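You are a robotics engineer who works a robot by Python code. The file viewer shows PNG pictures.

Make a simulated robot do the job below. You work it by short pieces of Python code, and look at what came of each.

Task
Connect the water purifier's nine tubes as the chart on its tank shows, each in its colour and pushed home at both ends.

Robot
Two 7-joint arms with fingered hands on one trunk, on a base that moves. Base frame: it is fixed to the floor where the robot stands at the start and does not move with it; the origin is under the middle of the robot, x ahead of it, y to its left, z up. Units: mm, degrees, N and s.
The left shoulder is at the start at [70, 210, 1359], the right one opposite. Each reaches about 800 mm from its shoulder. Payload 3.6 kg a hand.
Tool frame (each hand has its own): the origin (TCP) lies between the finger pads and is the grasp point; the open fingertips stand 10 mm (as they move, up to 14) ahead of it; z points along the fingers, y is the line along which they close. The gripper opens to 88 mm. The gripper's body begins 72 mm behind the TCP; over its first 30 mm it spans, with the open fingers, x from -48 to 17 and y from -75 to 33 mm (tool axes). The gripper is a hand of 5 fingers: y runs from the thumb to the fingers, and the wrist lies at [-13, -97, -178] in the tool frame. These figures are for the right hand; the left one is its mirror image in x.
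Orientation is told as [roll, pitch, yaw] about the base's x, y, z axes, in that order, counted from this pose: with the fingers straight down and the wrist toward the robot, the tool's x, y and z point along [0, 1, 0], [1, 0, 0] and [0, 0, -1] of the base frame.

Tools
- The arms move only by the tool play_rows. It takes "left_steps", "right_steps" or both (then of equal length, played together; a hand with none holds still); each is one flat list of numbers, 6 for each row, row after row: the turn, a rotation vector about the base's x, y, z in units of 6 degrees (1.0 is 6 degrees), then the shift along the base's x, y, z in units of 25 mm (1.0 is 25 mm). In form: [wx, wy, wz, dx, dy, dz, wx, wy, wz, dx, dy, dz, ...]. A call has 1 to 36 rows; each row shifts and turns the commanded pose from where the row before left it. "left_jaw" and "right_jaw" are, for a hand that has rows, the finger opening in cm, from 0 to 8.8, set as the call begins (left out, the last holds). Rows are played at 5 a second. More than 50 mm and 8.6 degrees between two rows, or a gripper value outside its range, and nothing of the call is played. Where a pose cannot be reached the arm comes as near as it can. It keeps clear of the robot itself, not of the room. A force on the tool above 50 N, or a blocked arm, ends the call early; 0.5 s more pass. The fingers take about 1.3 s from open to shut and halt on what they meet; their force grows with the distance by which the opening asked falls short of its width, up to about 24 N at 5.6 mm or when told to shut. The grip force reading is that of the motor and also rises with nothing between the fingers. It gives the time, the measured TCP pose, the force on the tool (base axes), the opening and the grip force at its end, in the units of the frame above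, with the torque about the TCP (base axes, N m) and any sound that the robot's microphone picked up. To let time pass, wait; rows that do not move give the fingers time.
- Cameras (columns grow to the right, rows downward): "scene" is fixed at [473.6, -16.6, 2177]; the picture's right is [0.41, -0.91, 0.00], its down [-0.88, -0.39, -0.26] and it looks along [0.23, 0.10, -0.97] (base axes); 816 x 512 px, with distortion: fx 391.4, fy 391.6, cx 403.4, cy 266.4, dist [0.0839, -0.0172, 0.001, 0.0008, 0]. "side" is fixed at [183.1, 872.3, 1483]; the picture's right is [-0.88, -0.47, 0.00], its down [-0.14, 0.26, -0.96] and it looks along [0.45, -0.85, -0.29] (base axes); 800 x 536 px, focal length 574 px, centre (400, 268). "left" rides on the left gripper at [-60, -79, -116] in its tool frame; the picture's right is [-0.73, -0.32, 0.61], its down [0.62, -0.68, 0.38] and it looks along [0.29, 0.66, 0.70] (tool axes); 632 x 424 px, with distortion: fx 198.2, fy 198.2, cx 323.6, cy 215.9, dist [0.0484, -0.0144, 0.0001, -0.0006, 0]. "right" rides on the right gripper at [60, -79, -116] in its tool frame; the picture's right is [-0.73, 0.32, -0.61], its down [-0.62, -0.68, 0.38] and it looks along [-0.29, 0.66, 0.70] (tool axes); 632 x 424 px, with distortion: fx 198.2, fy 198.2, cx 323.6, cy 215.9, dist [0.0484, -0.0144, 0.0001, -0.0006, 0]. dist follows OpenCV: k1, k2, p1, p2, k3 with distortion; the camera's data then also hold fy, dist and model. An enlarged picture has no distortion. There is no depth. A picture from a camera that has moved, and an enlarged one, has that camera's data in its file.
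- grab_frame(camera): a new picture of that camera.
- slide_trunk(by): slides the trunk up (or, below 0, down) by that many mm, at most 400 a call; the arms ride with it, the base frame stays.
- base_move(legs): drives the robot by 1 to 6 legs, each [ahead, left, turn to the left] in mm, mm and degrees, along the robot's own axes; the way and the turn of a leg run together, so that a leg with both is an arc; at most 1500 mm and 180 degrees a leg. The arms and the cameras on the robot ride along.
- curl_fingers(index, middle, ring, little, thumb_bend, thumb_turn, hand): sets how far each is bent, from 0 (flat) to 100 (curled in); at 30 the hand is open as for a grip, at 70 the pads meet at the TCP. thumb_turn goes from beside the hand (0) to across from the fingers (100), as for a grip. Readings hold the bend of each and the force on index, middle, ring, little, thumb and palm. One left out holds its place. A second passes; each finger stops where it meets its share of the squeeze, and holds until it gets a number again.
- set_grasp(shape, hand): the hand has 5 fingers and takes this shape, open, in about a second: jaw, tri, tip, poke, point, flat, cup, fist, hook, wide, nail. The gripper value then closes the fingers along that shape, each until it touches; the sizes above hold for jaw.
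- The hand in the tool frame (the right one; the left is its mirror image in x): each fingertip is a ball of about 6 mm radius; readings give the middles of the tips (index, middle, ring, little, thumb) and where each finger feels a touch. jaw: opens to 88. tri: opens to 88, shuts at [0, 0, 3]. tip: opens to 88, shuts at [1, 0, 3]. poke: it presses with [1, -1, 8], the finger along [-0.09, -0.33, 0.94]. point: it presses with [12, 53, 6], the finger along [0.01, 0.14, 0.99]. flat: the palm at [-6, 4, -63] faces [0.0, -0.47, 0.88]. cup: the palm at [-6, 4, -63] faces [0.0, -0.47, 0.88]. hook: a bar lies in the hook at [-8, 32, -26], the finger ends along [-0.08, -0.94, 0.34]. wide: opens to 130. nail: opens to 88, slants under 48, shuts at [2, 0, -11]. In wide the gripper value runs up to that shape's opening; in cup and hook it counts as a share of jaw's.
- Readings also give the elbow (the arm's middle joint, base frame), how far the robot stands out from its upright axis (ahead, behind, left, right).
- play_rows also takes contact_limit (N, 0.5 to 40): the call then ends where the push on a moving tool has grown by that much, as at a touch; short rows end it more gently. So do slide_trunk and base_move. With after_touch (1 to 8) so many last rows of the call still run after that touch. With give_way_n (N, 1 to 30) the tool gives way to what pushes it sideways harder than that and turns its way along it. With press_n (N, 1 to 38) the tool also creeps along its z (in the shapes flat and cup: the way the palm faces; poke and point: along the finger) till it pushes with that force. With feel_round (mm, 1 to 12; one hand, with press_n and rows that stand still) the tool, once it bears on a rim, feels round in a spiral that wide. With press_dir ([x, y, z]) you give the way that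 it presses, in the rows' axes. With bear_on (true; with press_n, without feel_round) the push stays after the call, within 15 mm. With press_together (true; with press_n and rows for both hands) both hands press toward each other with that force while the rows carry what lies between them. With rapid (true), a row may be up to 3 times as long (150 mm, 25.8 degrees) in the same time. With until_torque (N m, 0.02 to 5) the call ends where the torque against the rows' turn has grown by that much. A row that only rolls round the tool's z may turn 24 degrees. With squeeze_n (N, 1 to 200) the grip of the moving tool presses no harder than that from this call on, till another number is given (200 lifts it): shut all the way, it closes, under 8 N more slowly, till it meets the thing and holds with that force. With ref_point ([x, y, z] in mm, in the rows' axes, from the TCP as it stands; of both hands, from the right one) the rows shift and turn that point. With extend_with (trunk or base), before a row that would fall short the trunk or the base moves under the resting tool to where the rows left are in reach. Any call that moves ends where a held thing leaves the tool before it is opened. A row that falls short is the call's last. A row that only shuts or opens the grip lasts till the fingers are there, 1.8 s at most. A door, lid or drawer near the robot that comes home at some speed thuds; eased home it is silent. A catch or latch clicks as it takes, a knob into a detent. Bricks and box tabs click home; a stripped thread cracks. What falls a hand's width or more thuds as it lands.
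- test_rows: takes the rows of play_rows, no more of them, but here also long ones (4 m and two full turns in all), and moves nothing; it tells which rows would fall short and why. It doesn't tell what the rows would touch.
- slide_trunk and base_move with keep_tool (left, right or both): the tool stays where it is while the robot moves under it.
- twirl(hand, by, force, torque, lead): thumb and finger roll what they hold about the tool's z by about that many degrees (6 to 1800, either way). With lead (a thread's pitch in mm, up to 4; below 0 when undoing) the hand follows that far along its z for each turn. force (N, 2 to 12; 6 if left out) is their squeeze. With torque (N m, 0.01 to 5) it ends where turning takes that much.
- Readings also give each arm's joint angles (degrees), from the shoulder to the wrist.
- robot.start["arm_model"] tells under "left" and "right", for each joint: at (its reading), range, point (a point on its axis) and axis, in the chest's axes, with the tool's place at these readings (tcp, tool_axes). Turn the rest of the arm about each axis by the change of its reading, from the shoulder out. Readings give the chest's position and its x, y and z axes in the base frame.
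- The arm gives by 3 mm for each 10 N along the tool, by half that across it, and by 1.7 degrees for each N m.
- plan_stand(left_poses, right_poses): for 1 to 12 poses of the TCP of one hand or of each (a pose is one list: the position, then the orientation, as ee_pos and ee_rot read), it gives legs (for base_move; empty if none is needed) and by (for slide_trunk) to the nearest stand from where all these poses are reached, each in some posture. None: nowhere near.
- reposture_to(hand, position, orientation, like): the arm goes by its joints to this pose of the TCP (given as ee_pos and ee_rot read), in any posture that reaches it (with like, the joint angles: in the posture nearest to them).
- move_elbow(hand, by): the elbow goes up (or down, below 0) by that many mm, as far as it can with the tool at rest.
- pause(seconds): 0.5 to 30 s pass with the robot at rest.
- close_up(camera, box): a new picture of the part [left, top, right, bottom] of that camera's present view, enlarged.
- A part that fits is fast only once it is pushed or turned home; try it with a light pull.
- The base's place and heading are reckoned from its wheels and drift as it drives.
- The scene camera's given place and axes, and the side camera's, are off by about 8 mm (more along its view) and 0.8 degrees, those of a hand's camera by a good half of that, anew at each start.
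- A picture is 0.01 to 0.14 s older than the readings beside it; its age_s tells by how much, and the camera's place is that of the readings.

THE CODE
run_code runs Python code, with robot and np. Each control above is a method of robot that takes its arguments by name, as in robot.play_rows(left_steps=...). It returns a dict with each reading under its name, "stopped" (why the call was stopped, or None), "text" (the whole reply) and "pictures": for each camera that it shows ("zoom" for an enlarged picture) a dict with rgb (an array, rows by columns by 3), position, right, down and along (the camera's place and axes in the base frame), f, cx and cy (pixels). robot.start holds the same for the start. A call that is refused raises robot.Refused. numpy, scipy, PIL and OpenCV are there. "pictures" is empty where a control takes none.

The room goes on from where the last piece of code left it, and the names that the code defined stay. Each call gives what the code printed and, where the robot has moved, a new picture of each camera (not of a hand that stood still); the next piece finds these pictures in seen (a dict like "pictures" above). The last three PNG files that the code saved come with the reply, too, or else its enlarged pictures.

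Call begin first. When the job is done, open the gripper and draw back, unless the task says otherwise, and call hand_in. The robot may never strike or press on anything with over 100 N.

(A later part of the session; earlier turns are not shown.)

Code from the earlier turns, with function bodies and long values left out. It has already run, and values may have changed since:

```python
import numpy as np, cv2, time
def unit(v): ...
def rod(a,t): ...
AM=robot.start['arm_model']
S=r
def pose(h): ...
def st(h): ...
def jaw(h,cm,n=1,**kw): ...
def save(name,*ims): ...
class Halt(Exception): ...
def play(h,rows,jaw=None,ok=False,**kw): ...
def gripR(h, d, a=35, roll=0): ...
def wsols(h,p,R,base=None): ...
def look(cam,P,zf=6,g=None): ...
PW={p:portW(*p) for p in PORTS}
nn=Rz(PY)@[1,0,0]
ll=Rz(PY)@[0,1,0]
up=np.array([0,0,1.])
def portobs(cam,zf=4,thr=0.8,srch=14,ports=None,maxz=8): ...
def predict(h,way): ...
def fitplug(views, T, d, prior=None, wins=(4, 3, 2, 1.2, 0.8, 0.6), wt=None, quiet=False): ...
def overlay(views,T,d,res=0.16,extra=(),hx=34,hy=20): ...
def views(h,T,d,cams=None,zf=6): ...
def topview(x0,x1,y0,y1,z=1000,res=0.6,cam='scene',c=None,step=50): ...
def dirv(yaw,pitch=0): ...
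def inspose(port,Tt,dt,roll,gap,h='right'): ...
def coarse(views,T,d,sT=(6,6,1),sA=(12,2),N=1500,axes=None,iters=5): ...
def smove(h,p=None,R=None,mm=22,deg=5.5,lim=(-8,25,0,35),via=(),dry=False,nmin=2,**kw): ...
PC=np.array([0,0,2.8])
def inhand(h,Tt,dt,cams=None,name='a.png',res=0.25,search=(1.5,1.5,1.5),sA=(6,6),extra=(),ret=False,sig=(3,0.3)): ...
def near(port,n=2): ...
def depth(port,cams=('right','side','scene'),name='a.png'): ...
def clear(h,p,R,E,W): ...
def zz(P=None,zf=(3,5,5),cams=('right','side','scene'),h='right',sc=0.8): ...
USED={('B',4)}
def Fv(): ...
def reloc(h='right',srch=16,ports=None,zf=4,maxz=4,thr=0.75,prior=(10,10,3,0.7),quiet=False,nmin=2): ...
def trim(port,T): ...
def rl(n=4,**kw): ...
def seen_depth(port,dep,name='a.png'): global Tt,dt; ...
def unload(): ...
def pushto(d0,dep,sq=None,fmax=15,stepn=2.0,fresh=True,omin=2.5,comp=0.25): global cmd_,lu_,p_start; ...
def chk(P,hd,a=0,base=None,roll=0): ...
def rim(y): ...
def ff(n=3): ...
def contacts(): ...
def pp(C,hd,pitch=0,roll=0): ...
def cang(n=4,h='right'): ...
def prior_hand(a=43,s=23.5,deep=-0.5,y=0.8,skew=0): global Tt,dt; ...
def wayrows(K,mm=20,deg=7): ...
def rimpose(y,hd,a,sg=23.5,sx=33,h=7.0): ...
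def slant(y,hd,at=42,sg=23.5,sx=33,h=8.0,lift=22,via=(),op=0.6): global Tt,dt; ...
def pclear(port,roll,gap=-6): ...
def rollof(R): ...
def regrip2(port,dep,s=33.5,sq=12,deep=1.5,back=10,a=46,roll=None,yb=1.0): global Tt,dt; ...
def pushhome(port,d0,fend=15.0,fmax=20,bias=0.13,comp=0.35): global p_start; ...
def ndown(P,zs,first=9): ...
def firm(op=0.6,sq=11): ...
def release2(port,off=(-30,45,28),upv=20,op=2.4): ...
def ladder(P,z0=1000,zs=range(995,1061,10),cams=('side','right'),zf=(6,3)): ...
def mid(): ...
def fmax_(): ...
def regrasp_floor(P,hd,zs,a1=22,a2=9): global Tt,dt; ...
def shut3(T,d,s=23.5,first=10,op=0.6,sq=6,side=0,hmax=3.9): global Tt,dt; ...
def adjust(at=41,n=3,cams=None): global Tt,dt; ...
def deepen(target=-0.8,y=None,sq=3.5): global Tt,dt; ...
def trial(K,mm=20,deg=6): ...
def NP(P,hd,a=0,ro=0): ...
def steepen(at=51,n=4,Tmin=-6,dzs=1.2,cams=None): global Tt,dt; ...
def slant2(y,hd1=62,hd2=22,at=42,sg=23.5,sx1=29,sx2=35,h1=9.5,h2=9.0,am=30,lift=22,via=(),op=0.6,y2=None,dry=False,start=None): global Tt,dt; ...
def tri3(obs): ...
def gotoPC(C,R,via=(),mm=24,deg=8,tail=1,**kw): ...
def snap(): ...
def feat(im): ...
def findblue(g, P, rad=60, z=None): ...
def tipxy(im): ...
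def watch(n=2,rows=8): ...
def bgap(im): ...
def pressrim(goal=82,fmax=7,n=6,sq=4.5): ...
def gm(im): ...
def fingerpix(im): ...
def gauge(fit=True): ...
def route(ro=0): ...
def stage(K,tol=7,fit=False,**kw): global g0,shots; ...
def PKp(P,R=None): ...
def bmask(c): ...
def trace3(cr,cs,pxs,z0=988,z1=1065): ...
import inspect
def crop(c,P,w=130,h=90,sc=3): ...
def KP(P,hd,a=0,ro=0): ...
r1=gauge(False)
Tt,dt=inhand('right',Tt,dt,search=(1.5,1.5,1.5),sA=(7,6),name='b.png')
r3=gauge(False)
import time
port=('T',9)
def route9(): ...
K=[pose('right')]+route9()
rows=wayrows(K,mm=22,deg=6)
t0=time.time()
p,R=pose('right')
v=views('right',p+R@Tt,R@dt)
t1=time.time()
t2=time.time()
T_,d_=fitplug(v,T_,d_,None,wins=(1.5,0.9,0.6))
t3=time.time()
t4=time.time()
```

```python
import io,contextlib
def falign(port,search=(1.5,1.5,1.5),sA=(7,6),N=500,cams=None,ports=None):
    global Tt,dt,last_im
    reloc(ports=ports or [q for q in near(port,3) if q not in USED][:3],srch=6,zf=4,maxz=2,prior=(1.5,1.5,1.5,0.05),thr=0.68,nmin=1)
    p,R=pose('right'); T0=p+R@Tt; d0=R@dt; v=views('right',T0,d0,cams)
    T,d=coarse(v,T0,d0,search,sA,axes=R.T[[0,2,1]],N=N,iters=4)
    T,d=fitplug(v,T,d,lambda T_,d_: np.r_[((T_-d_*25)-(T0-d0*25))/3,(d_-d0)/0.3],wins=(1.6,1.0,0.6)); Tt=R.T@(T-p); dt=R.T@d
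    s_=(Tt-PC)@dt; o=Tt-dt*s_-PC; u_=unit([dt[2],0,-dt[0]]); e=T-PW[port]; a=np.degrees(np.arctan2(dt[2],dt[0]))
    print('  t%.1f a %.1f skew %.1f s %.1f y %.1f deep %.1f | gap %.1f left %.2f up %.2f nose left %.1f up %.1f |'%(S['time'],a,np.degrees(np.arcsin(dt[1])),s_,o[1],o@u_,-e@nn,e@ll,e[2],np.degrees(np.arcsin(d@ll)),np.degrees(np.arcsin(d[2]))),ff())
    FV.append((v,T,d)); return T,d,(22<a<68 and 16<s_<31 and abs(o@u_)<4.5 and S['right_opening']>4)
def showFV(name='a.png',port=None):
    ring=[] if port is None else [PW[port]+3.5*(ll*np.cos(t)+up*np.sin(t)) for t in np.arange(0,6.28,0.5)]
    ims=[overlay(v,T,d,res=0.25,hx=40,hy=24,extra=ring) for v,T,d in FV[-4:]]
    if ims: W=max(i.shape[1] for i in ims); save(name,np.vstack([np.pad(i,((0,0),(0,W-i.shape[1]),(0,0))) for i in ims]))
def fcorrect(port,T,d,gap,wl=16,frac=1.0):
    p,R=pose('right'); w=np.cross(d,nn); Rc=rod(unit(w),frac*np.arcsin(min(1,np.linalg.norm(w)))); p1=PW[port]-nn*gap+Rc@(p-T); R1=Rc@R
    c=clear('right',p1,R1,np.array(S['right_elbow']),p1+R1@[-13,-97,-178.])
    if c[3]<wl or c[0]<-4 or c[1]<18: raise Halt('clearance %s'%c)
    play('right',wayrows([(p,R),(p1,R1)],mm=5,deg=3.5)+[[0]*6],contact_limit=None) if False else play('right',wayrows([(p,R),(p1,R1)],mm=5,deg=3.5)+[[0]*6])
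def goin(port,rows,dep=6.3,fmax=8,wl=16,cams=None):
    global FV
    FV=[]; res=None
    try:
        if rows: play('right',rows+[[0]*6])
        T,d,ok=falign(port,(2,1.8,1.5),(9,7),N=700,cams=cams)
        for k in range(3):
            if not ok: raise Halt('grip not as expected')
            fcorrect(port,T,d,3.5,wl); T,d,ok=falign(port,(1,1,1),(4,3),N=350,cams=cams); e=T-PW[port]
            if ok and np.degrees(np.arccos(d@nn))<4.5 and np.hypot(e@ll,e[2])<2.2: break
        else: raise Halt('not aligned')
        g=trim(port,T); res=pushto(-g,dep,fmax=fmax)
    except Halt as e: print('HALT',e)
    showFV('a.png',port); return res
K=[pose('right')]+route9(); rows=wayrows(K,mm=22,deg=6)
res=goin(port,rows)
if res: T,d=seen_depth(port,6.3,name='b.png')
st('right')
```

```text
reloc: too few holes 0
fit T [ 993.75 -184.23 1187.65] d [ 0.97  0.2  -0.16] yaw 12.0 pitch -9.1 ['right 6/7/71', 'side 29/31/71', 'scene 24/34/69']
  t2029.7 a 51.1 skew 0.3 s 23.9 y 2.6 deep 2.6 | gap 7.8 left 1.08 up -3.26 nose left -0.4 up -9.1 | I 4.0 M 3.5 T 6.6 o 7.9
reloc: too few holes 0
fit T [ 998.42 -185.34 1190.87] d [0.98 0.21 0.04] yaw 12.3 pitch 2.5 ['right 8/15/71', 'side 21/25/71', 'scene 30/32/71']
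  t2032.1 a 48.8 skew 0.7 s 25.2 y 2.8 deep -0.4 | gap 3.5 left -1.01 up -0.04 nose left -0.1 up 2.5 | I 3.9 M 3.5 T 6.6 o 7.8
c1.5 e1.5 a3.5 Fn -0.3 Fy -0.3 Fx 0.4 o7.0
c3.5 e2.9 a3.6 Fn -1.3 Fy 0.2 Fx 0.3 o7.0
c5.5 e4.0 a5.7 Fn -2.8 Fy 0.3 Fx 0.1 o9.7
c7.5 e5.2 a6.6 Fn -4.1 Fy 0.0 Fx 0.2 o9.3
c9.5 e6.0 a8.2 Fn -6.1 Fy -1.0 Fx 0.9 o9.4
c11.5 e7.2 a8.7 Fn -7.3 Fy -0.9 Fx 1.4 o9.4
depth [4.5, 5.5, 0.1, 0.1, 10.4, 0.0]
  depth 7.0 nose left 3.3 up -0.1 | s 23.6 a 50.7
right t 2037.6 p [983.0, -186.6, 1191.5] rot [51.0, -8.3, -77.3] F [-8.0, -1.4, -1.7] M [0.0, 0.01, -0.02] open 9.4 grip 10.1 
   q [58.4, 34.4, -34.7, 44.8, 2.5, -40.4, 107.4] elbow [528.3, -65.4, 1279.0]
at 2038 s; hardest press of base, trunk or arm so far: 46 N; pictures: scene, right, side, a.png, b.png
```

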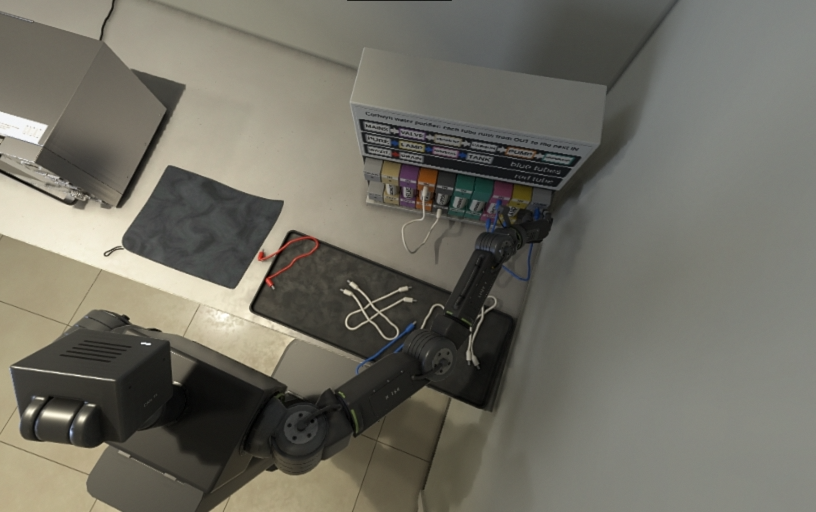

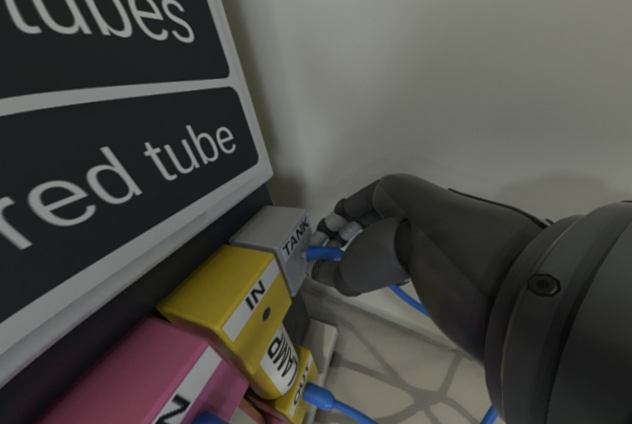

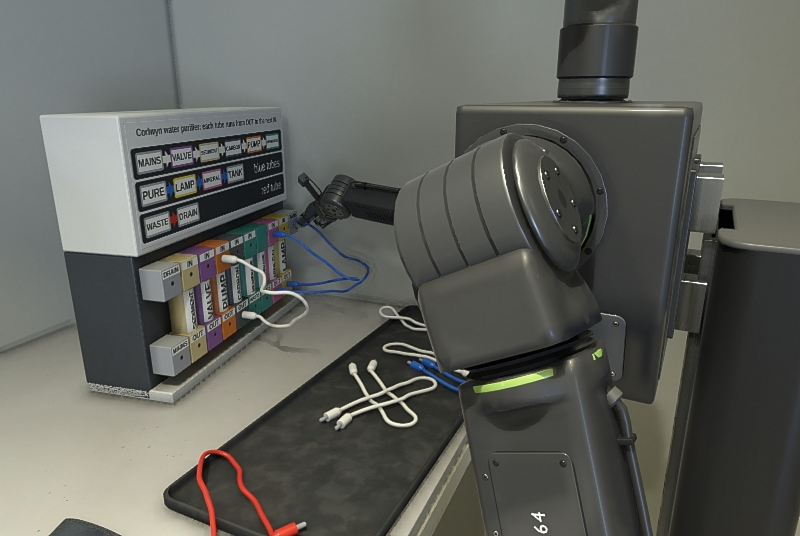

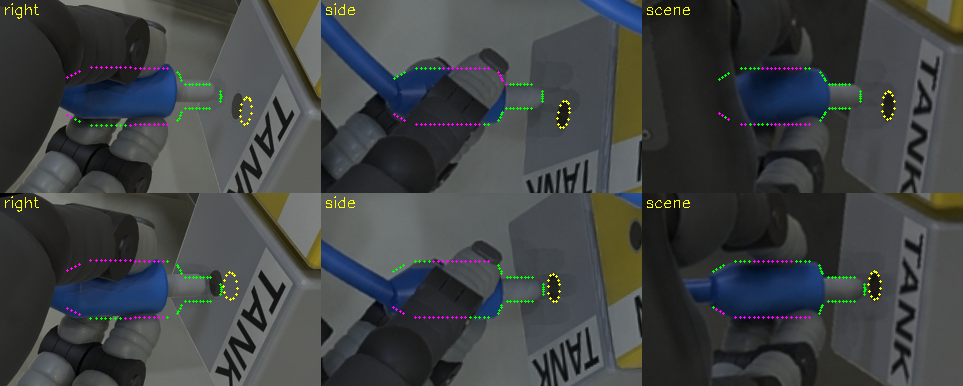

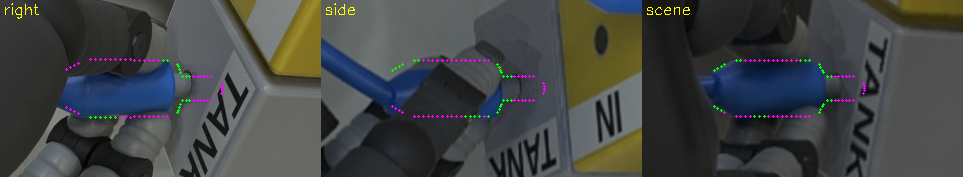

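```python
unload(); print(Fv(),ff())
o=portobs('right',zf=4,thr=0.3,srch=9,ports=[('T',8)],maxz=1); print([(x['port'],round(x['s'],2),x['P']-PW[x['port']]) for x in o])
save('a.png',*[x['im'] for x in o], look('right',PW[('T',8)],4))
```

```text
[-0.01  0.05 -0.3 ] I 4.2 M 2.3 T 6.3 o 6.7
[(('T', 8), 0.95, array([ 0.6 , -2.76, -5.13]))]
at 2039 s; hardest press of base, trunk or arm so far: 46 N; pictures: scene, side, a.png
```

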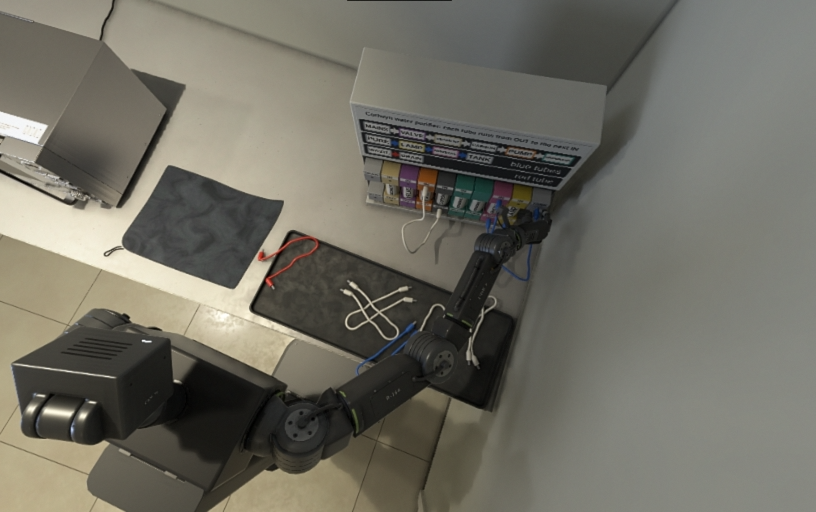

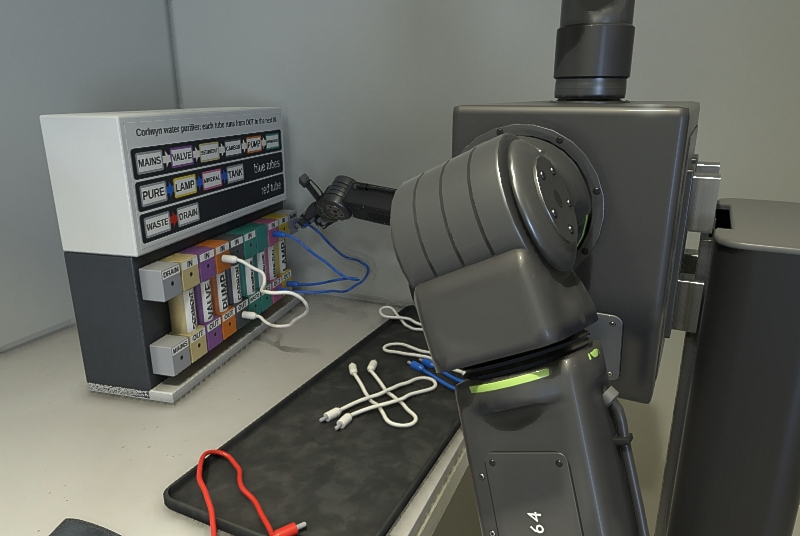

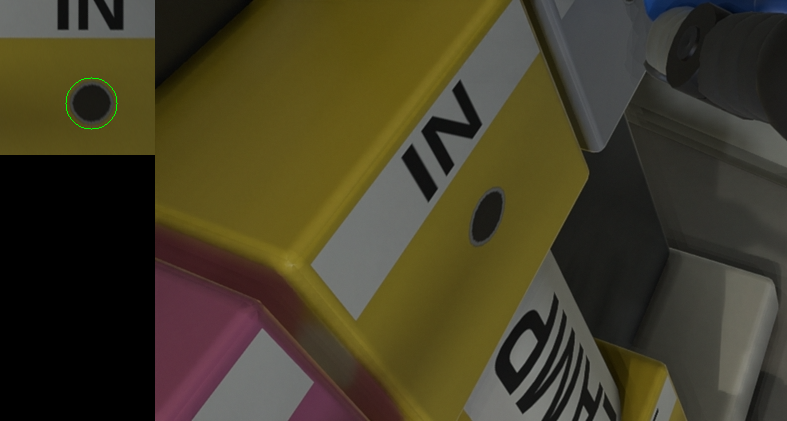

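```python
reloc(ports=[('T',8)],srch=10,zf=4,maxz=1,prior=(2,2,2,0.02),nmin=1)
WL=20
for nm in ('regrip2','release','release2'):
    src=inspect.getsource(globals()[nm]).replace('lim=(-8,20,-12,30)','lim=(-8,20,-12,WL)').replace('srch=6','srch=9'); exec(src,globals()); SRC=globals().setdefault('SRC',{}); SRC[nm]=src
_reloc0=globals().get('_reloc0',reloc)
p,R=pose('right'); print(rollof(R),pclear(port,rollof(R)))
dep=regrip2(port,7,a=48)
save('a.png',*zz(PW[port]-nn*25,zf=(3,6,6)))
```

```text
reloc [('T8', 0.95)] change [-2.5  -1.6  -0.88 -0.  ] rms 0.00
-7.760694028423421 [186.41 213.97   5.52  38.56]
  depth 6.3 nose left -0.9 up 1.2 | s 32.7 a 46.9
  shift [-1.41  0.66  0.21]
  tips [[7.9, 9.8, 4.7], [-8.4, 8.7, 3.0], [0.0, -9.8, 2.7]] touch [[7.3, 7.1, 4.4], [-5.0, 5.5, 2.6], [0.6, -5.9, 2.2]] f [5.8, 2.8, 0.0, 0.1, 8.3, 0.0] open 6.6 grip 8.5 t 2044.2
[-0.23 -0.5   0.2 ]
at 2044 s; hardest press of base, trunk or arm so far: 46 N; pictures: scene, right, side, b.png, a.png
```

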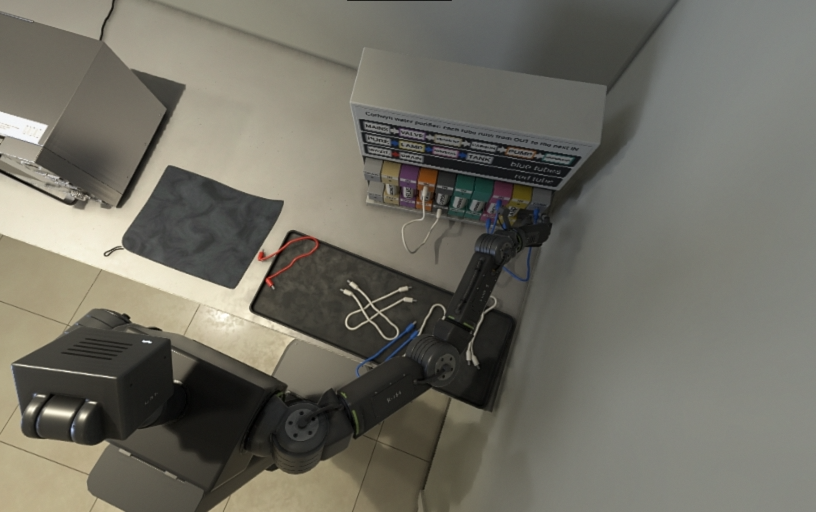

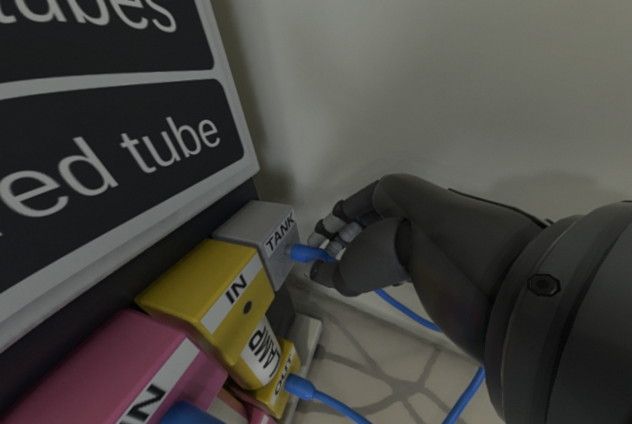

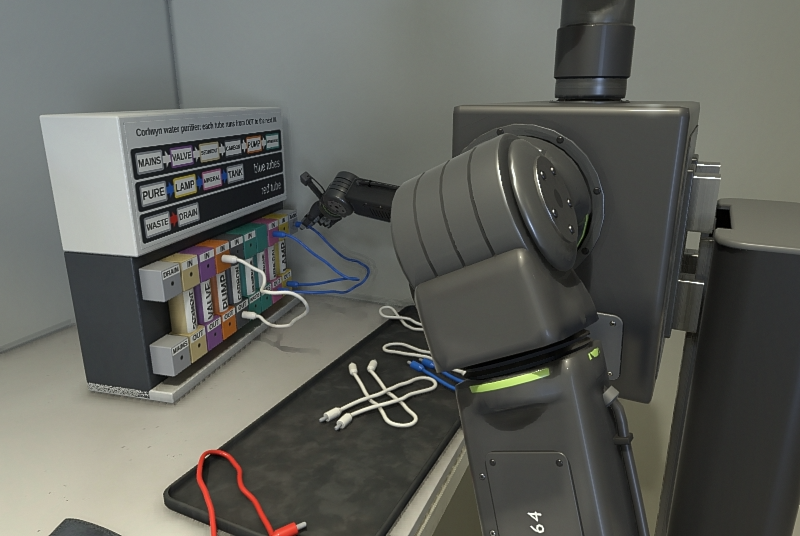

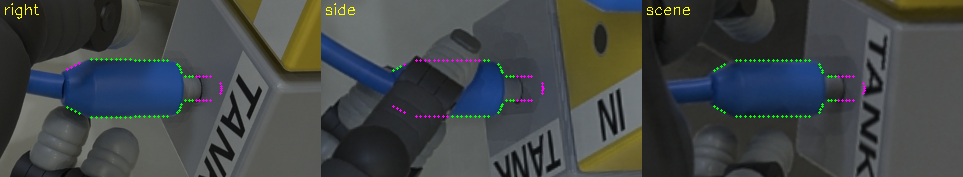

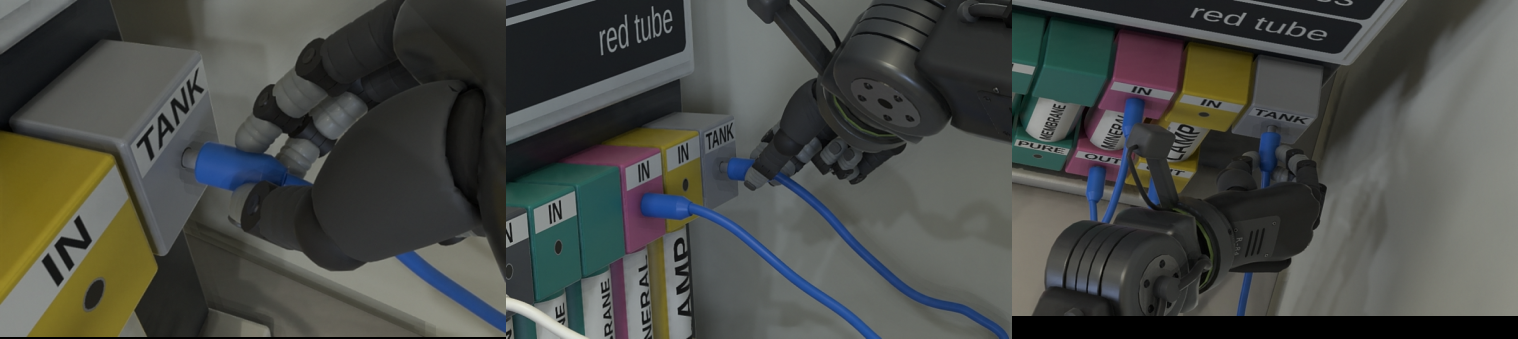

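```python
res=pushhome(port,dep)
if res=='home':
    unload(); jaw('right',2.4,3); p,R=pose('right'); uo=unit(R[:,2]-nn*(R[:,2]@nn))
    smove('right',p-nn*45+up*50+ll*5,R,via=[(p-nn*8-uo*20,R)],lim=(-8,20,-12,WL),mm=14,contact_limit=4,ok=True); USED.add(port)
    rl(srch=9); im=depth(port,name='a.png')
st('right')
```

```text
>> heard: snap
c9.3 e7.5 Fn -3.3 Fy 0.8 Fx -0.6 o5.8
c12.3 e8.3 Fn -6.9 Fy 0.7 Fx -0.3 o5.8
c15.3 e9.3 Fn -10.0 Fy 0.2 Fx 0.0 o5.9
c17.3 e9.7 Fn -12.6 Fy 0.5 Fx -0.3 o5.7
c19.3 e11.0 Fn -13.8 Fy 1.2 Fx -1.4 o5.8
c21.3 e14.3 Fn -11.7 Fy 1.3 Fx -0.5 o5.9 SNAP
c23.3 e15.2 Fn -13.5 Fy 1.5 Fx -0.5 o5.9
c25.3 e15.3 Fn -16.6 Fy -0.1 Fx -0.2 o5.9
home [7.5, 9.9, 0.0, 0.1, 14.5, 0.1]
reloc [('T8', 0.98)] change [ 0.52 -0.78  0.5   0.  ] rms 0.00
fit T [1013.39 -182.09 1190.58] d [0.98 0.2  0.02] yaw 11.6 pitch 1.1 ['right 36/42/69', 'side 29/42/71', 'scene 17/32/71']
('T', 9) depth 13.47
right t 2057.5 p [931.1, -191.7, 1239.9] rot [47.9, -7.9, -77.6] F [-0.5, 0.4, -0.6] M [-0.01, 0.0, 0.0] open 23.2 grip 0.0 
   q [52.0, 46.2, -32.3, 69.8, 11.2, -57.5, 104.3] elbow [483.9, -115.3, 1277.7]
at 2058 s; hardest press of base, trunk or arm so far: 46 N; pictures: scene, right, side, a.png
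```

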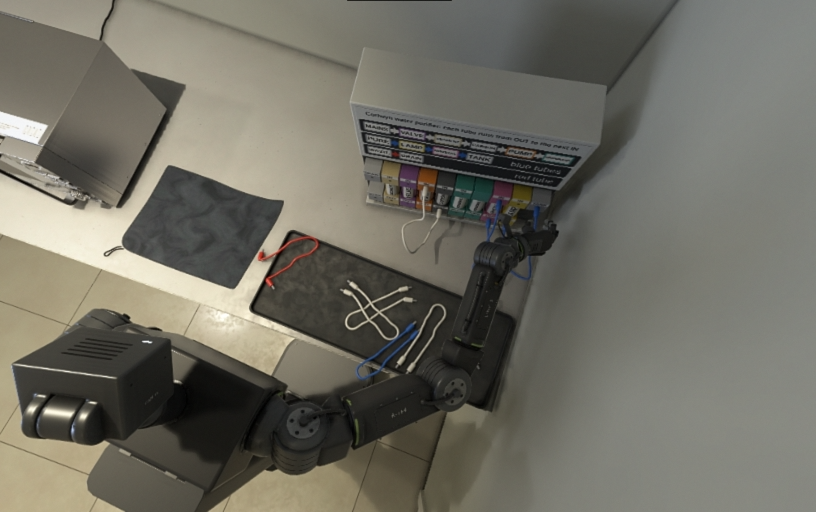

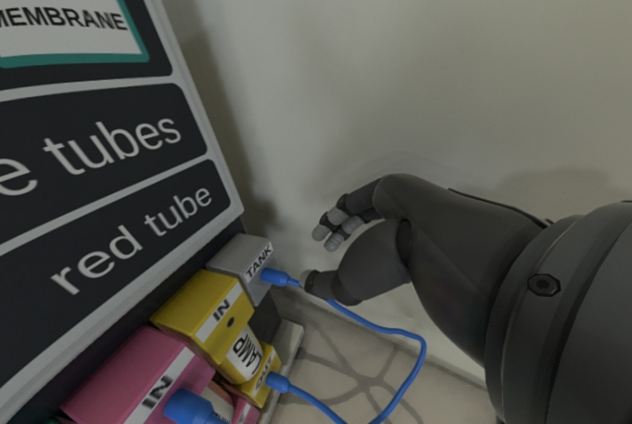

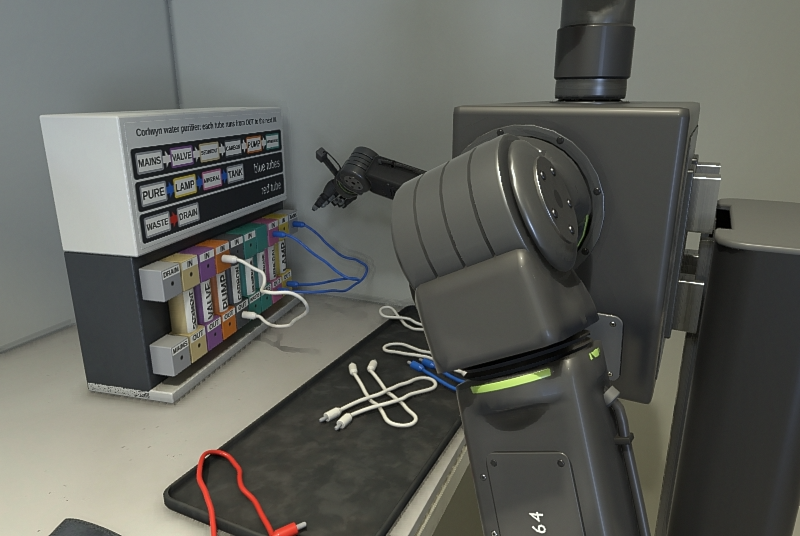

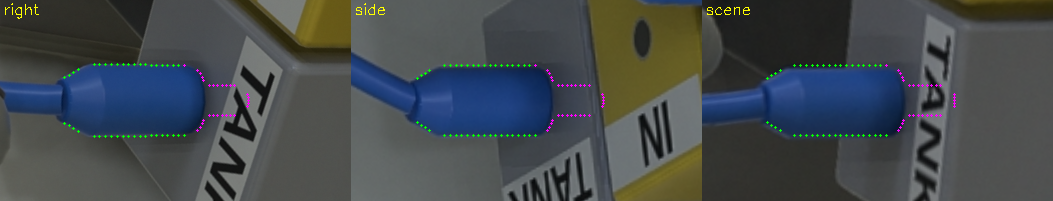

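```python
port=('B',7); Rg=gripR('right',nn,46,5); uo=unit(Rg[:,2]-nn*(Rg[:,2]@nn)); Cg=PW[port]+nn*(11-33.5)
def GP(C,R=None): R=Rg if R is None else R; return np.array(C,float)-R@PC,R
p,R=pose('right')
K=[(p-nn*60+up*35,R),GP((850,-10,1270)),GP(Cg-nn*35+ll*75+up*110),GP(Cg-nn*12+ll*70+up*32),GP(Cg-nn*3+ll*25+up*28),GP(Cg-uo*26)]
smove('right',*K[-1],via=K[:-1],dry=True)
smove('right',*K[3],via=K[:3],lim=(-8,20,-12,WL),contact_limit=5,ok=True); rl(srch=9)
Cg=PW[port]+nn*(11-33.5)
smove('right',*GP(Cg-uo*26),via=[GP(Cg-nn*3+ll*25+up*28)],lim=(-8,20,-12,WL),mm=12,contact_limit=4,ok=True)
st('right'); save('a.png',*zz(PW[port]-nn*45+up*20,zf=(2,5,5)))
```

```text
rows 27 clear [ 82.01 132.76  11.56  24.96] margin 1 [ 73.46  39.46 -97.2   53.88  31.73 -42.51 146.17] [ 534.19  -79.6  1319.08] every row is in reach
reloc [('T5', 0.94), ('B5', 0.93), ('B6', 0.96), ('T8', 0.9)] change [-0.62  0.36 -0.84 -0.07] rms 0.04
right t 2079.8 p [954.5, -95.5, 1086.5] rot [46.0, 5.2, -77.5] F [0.4, 0.8, -0.3] M [-0.03, 0.0, -0.02] open 23.2 grip 0.0 
   q [72.0, 40.4, -94.6, 54.8, 30.7, -42.7, 145.2] elbow [531.7, -80.9, 1317.6]
at 2080 s; hardest press of base, trunk or arm so far: 46 N; pictures: scene, right, side, a.png
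```

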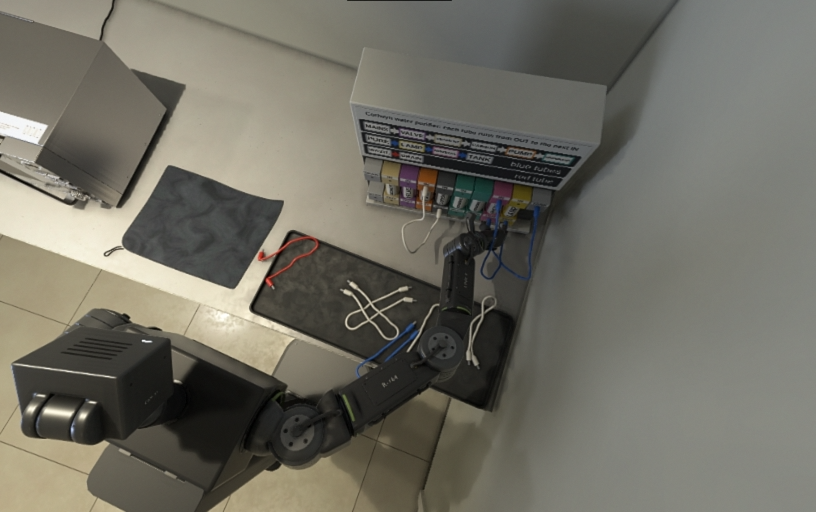

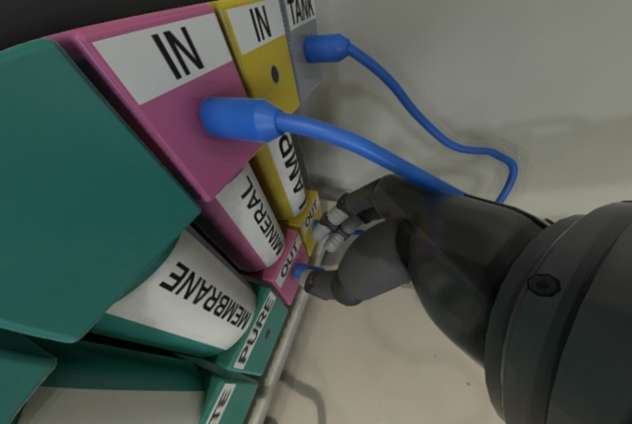

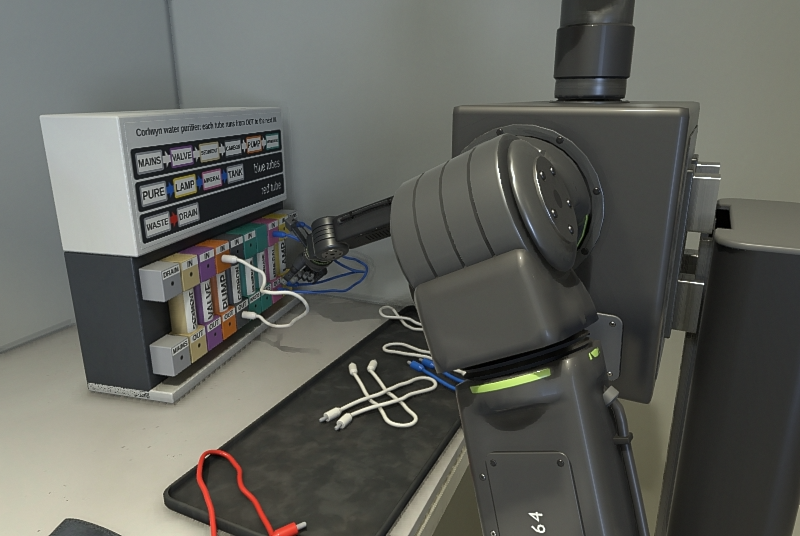

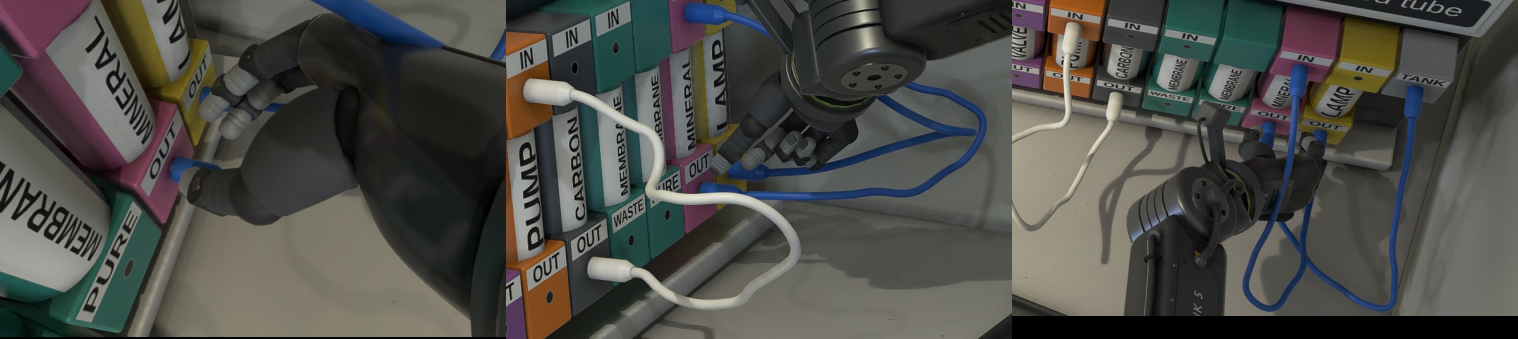

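```python
smove('right',*GP(Cg-uo*2),lim=(-8,20,-12,WL),mm=8,contact_limit=4,ok=True)
dep=regrip2(port,11,a=46,roll=5,back=0)
res=pushhome(port,dep,fmax=17)
unload(); jaw('right',2.4,3); p,R=pose('right')
smove('right',p-nn*25+up*35+ll*65,R,via=[(p-nn*4-uo*24,R)],lim=(-8,20,-12,WL),mm=12,contact_limit=4,ok=True)
rl(srch=9); im=depth(port,name='a.png'); st('right')
```

```text
depth 11.4 nose left 2.6 up 5.0 | s 34.4 a 41.1
  shift [-3.06  0.18  4.8 ]
  tips [[8.3, 9.0, 3.3], [-7.1, 6.0, 2.4], [0.5, -12.0, 2.4]] touch [[6.5, 6.3, 3.8], [-3.4, 3.2, 1.6], [0.8, -7.7, 1.8]] f [5.3, 3.2, 0.1, 0.0, 7.5, 0.0] open 7.3 grip 8.0 t 2086.5
[-0.43 -0.7   0.23]
c14.4 e11.7 Fn -4.8 Fy 0.8 Fx 0.2 o5.4
c17.4 e12.6 Fn -8.3 Fy 0.2 Fx 0.3 o4.9
c20.4 e14.5 Fn -10.0 Fy 1.7 Fx -0.3 o4.8
c22.4 e13.9 Fn -14.2 Fy -0.2 Fx -0.2 o4.9
c24.4 e14.3 Fn -16.8 Fy 0.5 Fx 0.0 o4.9
c26.4 e14.6 Fn -19.6 Fy 1.4 Fx -0.3 o4.9
force [8.4, 11.7, 0.0, 0.0, 12.2, 0.0]
  off target by 3.1 mm 0.1 deg [-0.24 -2.29 -2.  ]
reloc [('T5', 0.94), ('B5', 0.94), ('B6', 0.97), ('T8', 0.96)] change [-0.15 -0.34 -0.47  0.04] rms 0.03
fit T [ 991.71  -84.64 1059.26] d [0.98 0.21 0.01] yaw 12.1 pitch 0.4 ['right 35/35/71', 'side 12/15/71', 'scene 35/42/71']
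('B', 7) depth 13.31
right t 2098.5 p [916.7, -32.4, 1093.8] rot [45.9, 4.7, -77.7] F [-0.8, -0.5, -0.5] M [0.0, -0.03, 0.0] open 25.3 grip 0.0 
   q [72.8, 44.2, -96.1, 75.5, 23.8, -57.8, 156.3] elbow [519.4, -96.8, 1322.9]
at 2098 s; hardest press of base, trunk or arm so far: 46 N; pictures: scene, right, side, b.png, a.png
```

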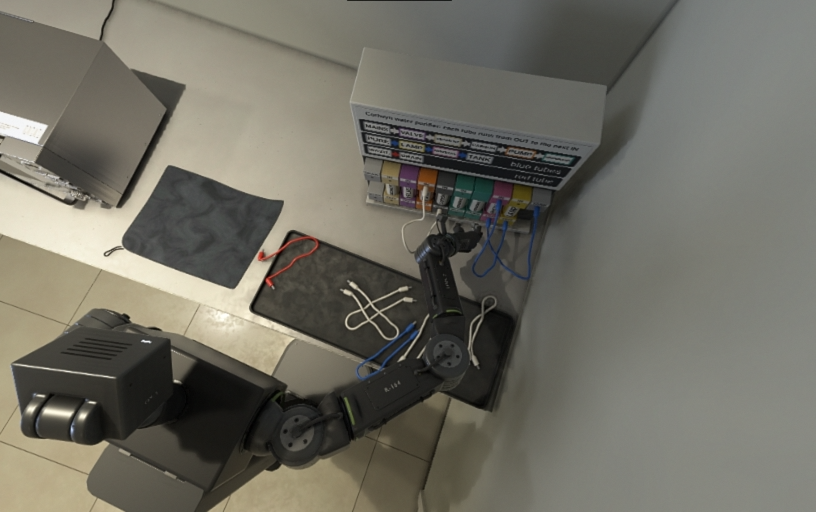

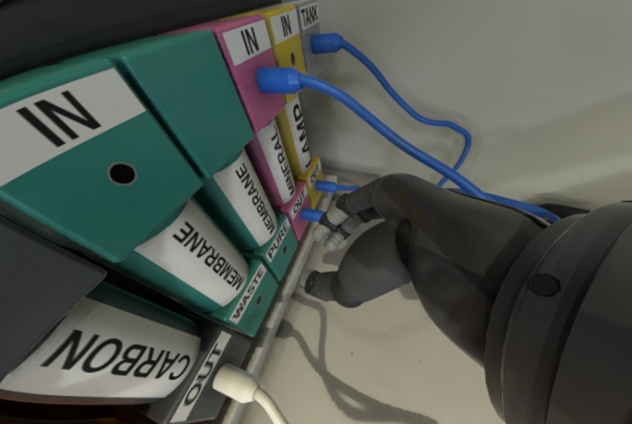

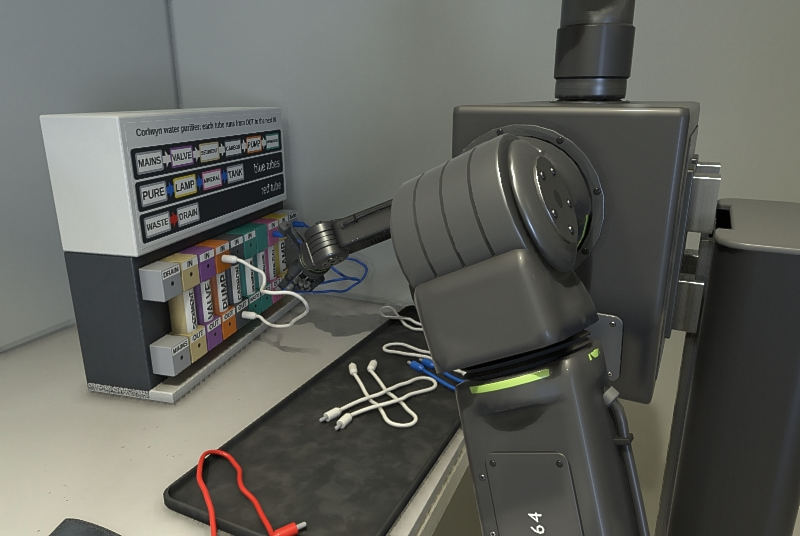

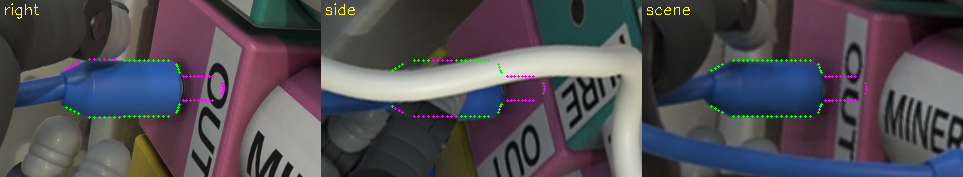

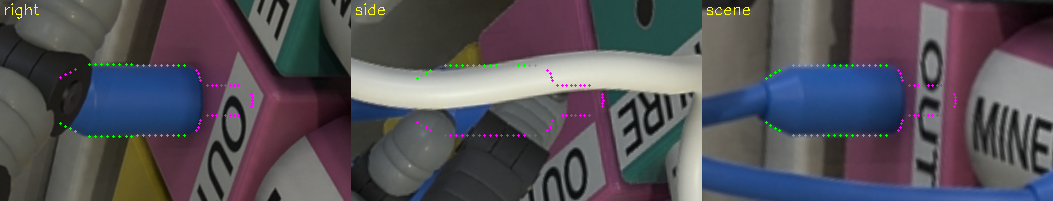

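```python
p,R=pose('right')
smove('right',*GP((760,0,1130),gripR('right',dirv(25),25,0)),via=[(p-nn*70+ll*15+up*15,R)],lim=(-8,20,-12,WL),contact_limit=4,ok=True)
st('right')
for hd in (-17,-5):
    smove('right',*GP((592,-3,1020),gripR('right',dirv(hd),11,-2)),via=[GP((620,0,1110),gripR('right',dirv(10),15,-2))],dry=True)
print(S['robot x, y, heading'],S['trunk travel left (down, up)'])
save('a.png',topview(380,780,-280,300,z=999,res=0.6))
```

```text
right t 2105.7 p [757.5, 0.3, 1133.6] rot [25.0, 0.2, -65.1] F [-0.6, 0.2, 0.0] M [0.02, -0.02, 0.03] open 25.3 grip 0.1 
   q [80.3, 62.6, -99.1, 116.5, 33.5, -80.5, 138.0] elbow [452.4, -164.5, 1365.5]
rows 14 clear [ 23.1  102.79 185.01  80.02] margin 1 [  98.46   48.48 -140.09  110.67   69.56  -80.    171.  ] [ 507.27 -123.81 1409.02] right hand would fall short: row 6, 7, 8, 9, 10, 11, 12, 13 (row 6: joint 3, 6 at its end (1 is at the shoulder); short by 19.0 mm and 2.0 degrees; the last pose is in reach with the trunk moved by -100.0 mm; with extend_with the robot looks for a place from which the rows are in reach)
rows 13 clear [ 23.1  102.79 185.17  80.03] margin 1 [  98.12   51.62 -141.43  118.47   56.5   -80.    171.  ] [ 494.73 -135.57 1405.5 ] right hand would fall short: row 6, 7, 8, 10, 11, 12 (row 6: joint 3, 6 at its end (1 is at the shoulder); short by 21.0 mm and 3.0 degrees; the last pose is in reach with the trunk moved by -50.0 mm; with extend_with the robot looks for a place from which the rows are in reach)
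[224.5, 307.1, -0.5] [-933.0, 7.0]
at 2106 s; hardest press of base, trunk or arm so far: 46 N; pictures: scene, right, side, a.png
```

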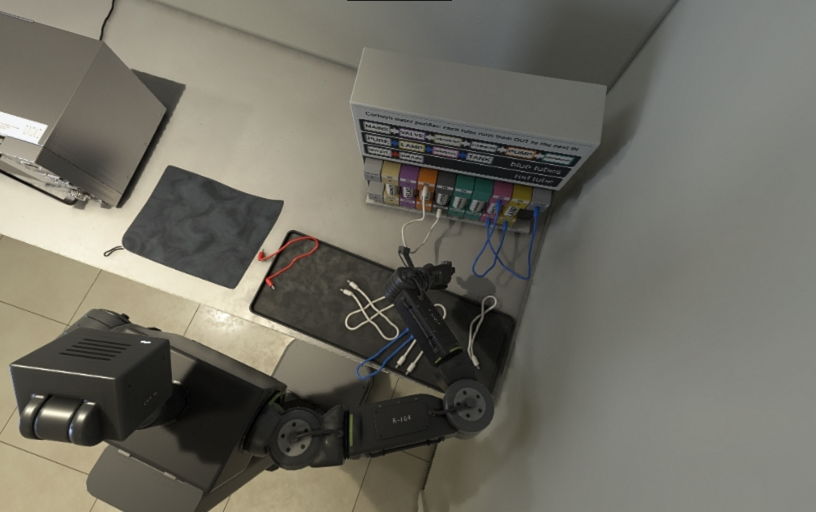

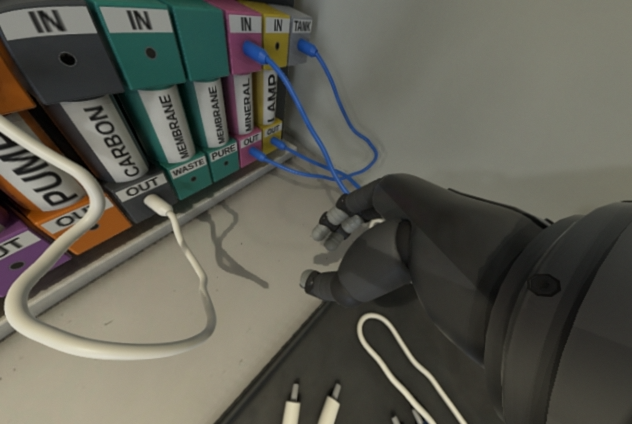

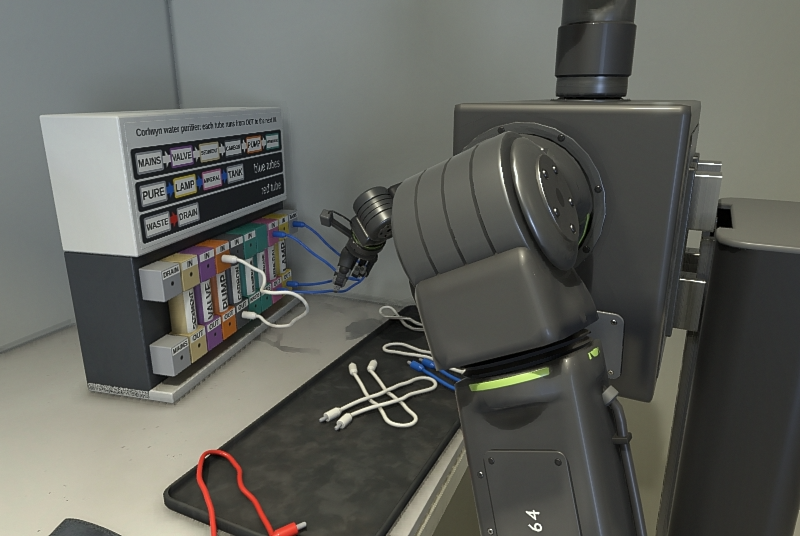

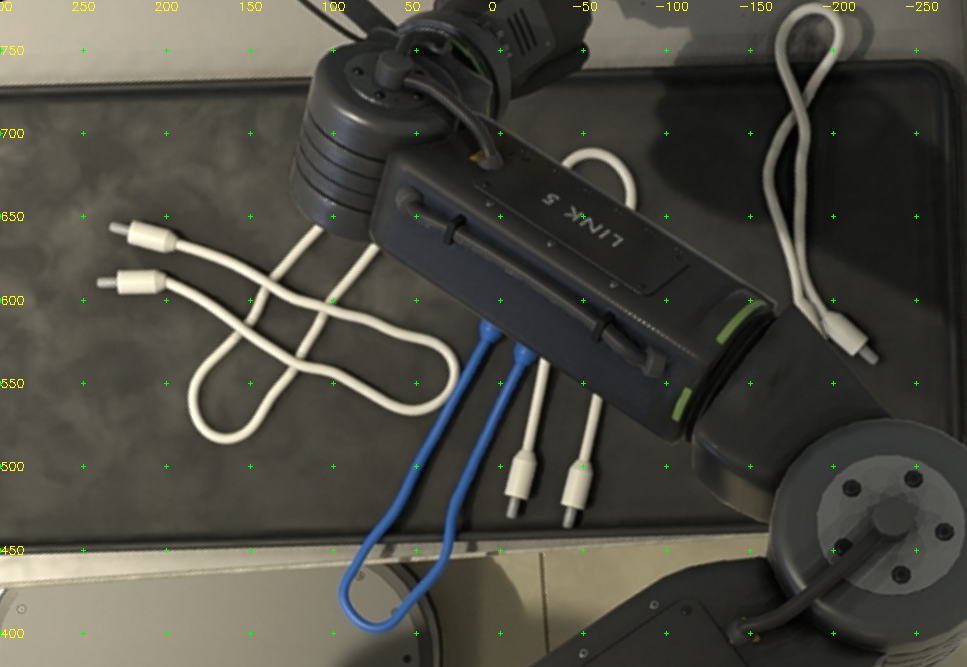

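```python
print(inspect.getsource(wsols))
for b in ((150,307),(80,307),(150,200),(80,200),(30,250)):
    print('---',b)
    chk((592,-3,1000),-20,11,base=b); chk((735,5,1015),30,46,base=b); chk((950,-38,1059),12.4,46,base=b,roll=10)
```

```text
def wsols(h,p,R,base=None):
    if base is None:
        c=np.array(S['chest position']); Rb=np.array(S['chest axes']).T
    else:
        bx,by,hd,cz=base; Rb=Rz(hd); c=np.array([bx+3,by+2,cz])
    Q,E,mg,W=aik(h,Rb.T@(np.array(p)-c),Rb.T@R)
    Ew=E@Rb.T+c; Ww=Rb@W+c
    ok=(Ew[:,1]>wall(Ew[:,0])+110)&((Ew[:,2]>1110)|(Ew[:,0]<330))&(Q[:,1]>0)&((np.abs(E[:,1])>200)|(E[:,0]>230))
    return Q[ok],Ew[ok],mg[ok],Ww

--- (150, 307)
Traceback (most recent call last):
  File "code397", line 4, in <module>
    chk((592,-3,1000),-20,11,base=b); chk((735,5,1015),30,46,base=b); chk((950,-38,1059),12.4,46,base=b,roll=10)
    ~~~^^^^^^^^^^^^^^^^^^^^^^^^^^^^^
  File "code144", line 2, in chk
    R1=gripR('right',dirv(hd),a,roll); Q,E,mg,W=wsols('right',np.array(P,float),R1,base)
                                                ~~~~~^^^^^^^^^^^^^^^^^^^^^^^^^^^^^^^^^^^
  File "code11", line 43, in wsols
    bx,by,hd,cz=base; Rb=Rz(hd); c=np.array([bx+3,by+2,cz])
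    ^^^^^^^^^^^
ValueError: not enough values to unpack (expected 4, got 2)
at 2106 s; hardest press of base, trunk or arm so far: 46 N; pictures: none, as the robot has not moved
```

```python
cz=S['chest position'][2]; print(S['chest position'],AM['right']['rg'].tolist())
for b in ((150,307),(80,307),(150,200),(80,200),(30,250)):
    b=(*b,0,cz); print('---',b)
    chk((592,-3,1000),-20,11,base=b); chk((735,5,1015),30,46,base=b); chk((950,-38,1059),12.4,46,base=b,roll=10)
```

```text
[225.7, 308.8, 1399.7] [[-66.0, 170.0], [-23.0, 147.0], [-147.0, 147.0], [2.0, 144.0], [-164.0, 164.0], [-81.0, 81.0], [-172.0, 172.0]]
--- (150, 307, 0, 1399.7)
(592, -3, 1000) -20 (150, 307, 0, 1399.7) [([95, 33, -144, 101, 74, -77, -172], [489, -55, 1400], 0), ([95, 33, -144, 101, -106, 77, 8], [489, -55, 1400], 3)]
(735, 5, 1015) 30 (150, 307, 0, 1399.7) [([35, 54, -66, 95, -5, -52, 149], [346, -135, 1240], 23)]
(950, -38, 1059) 12.4 (150, 307, 0, 1399.7) []
--- (80, 307, 0, 1399.7)
(592, -3, 1000) -20 (80, 307, 0, 1399.7) [([92, 27, -141, 83, -100, 75, -5], [433, -27, 1388], 6)]
(735, 5, 1015) 30 (80, 307, 0, 1399.7) [([43, 44, -67, 78, 0, -45, 142], [322, -98, 1233], 30)]
(950, -38, 1059) 12.4 (80, 307, 0, 1399.7) []
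--- (150, 200, 0, 1399.7)
(592, -3, 1000) -20 (150, 200, 0, 1399.7) [([94, 15, -142, 97, 86, -77, -164], [523, -71, 1400], 4), ([94, 15, -142, 97, -94, 77, 16], [523, -71, 1400], 4)]
(735, 5, 1015) 30 (150, 200, 0, 1399.7) [([85, 31, -138, 97, 10, -66, -166], [491, -151, 1354], 6)]
(950, -38, 1059) 12.4 (150, 200, 0, 1399.7) []
--- (80, 200, 0, 1399.7)
(592, -3, 1000) -20 (80, 200, 0, 1399.7) [([92, 11, -141, 79, -89, 77, 1], [456, -51, 1387], 4)]
(735, 5, 1015) 30 (80, 200, 0, 1399.7) [([51, 35, -80, 79, -1, -58, 151], [363, -160, 1234], 21), ([87, 22, -143, 79, -162, 52, 15], [441, -107, 1360], 2)]
(950, -38, 1059) 12.4 (80, 200, 0, 1399.7) []
--- (30, 250, 0, 1399.7)
(592, -3, 1000) -20 (30, 250, 0, 1399.7) [([89, 13, -142, 65, 91, -75, 168], [403, -14, 1372], 4), ([89, 13, -142, 65, -89, 75, -12], [403, -14, 1372], 5)]
(735, 5, 1015) 30 (30, 250, 0, 1399.7) [([52, 32, -74, 63, 3, -45, 143], [323, -98, 1236], 29), ([84, 22, -142, 63, -161, 39, 10], [387, -61, 1345], 3)]
(950, -38, 1059) 12.4 (30, 250, 0, 1399.7) []
at 2106 s; hardest press of base, trunk or arm so far: 46 N; pictures: none, as the robot has not moved
```

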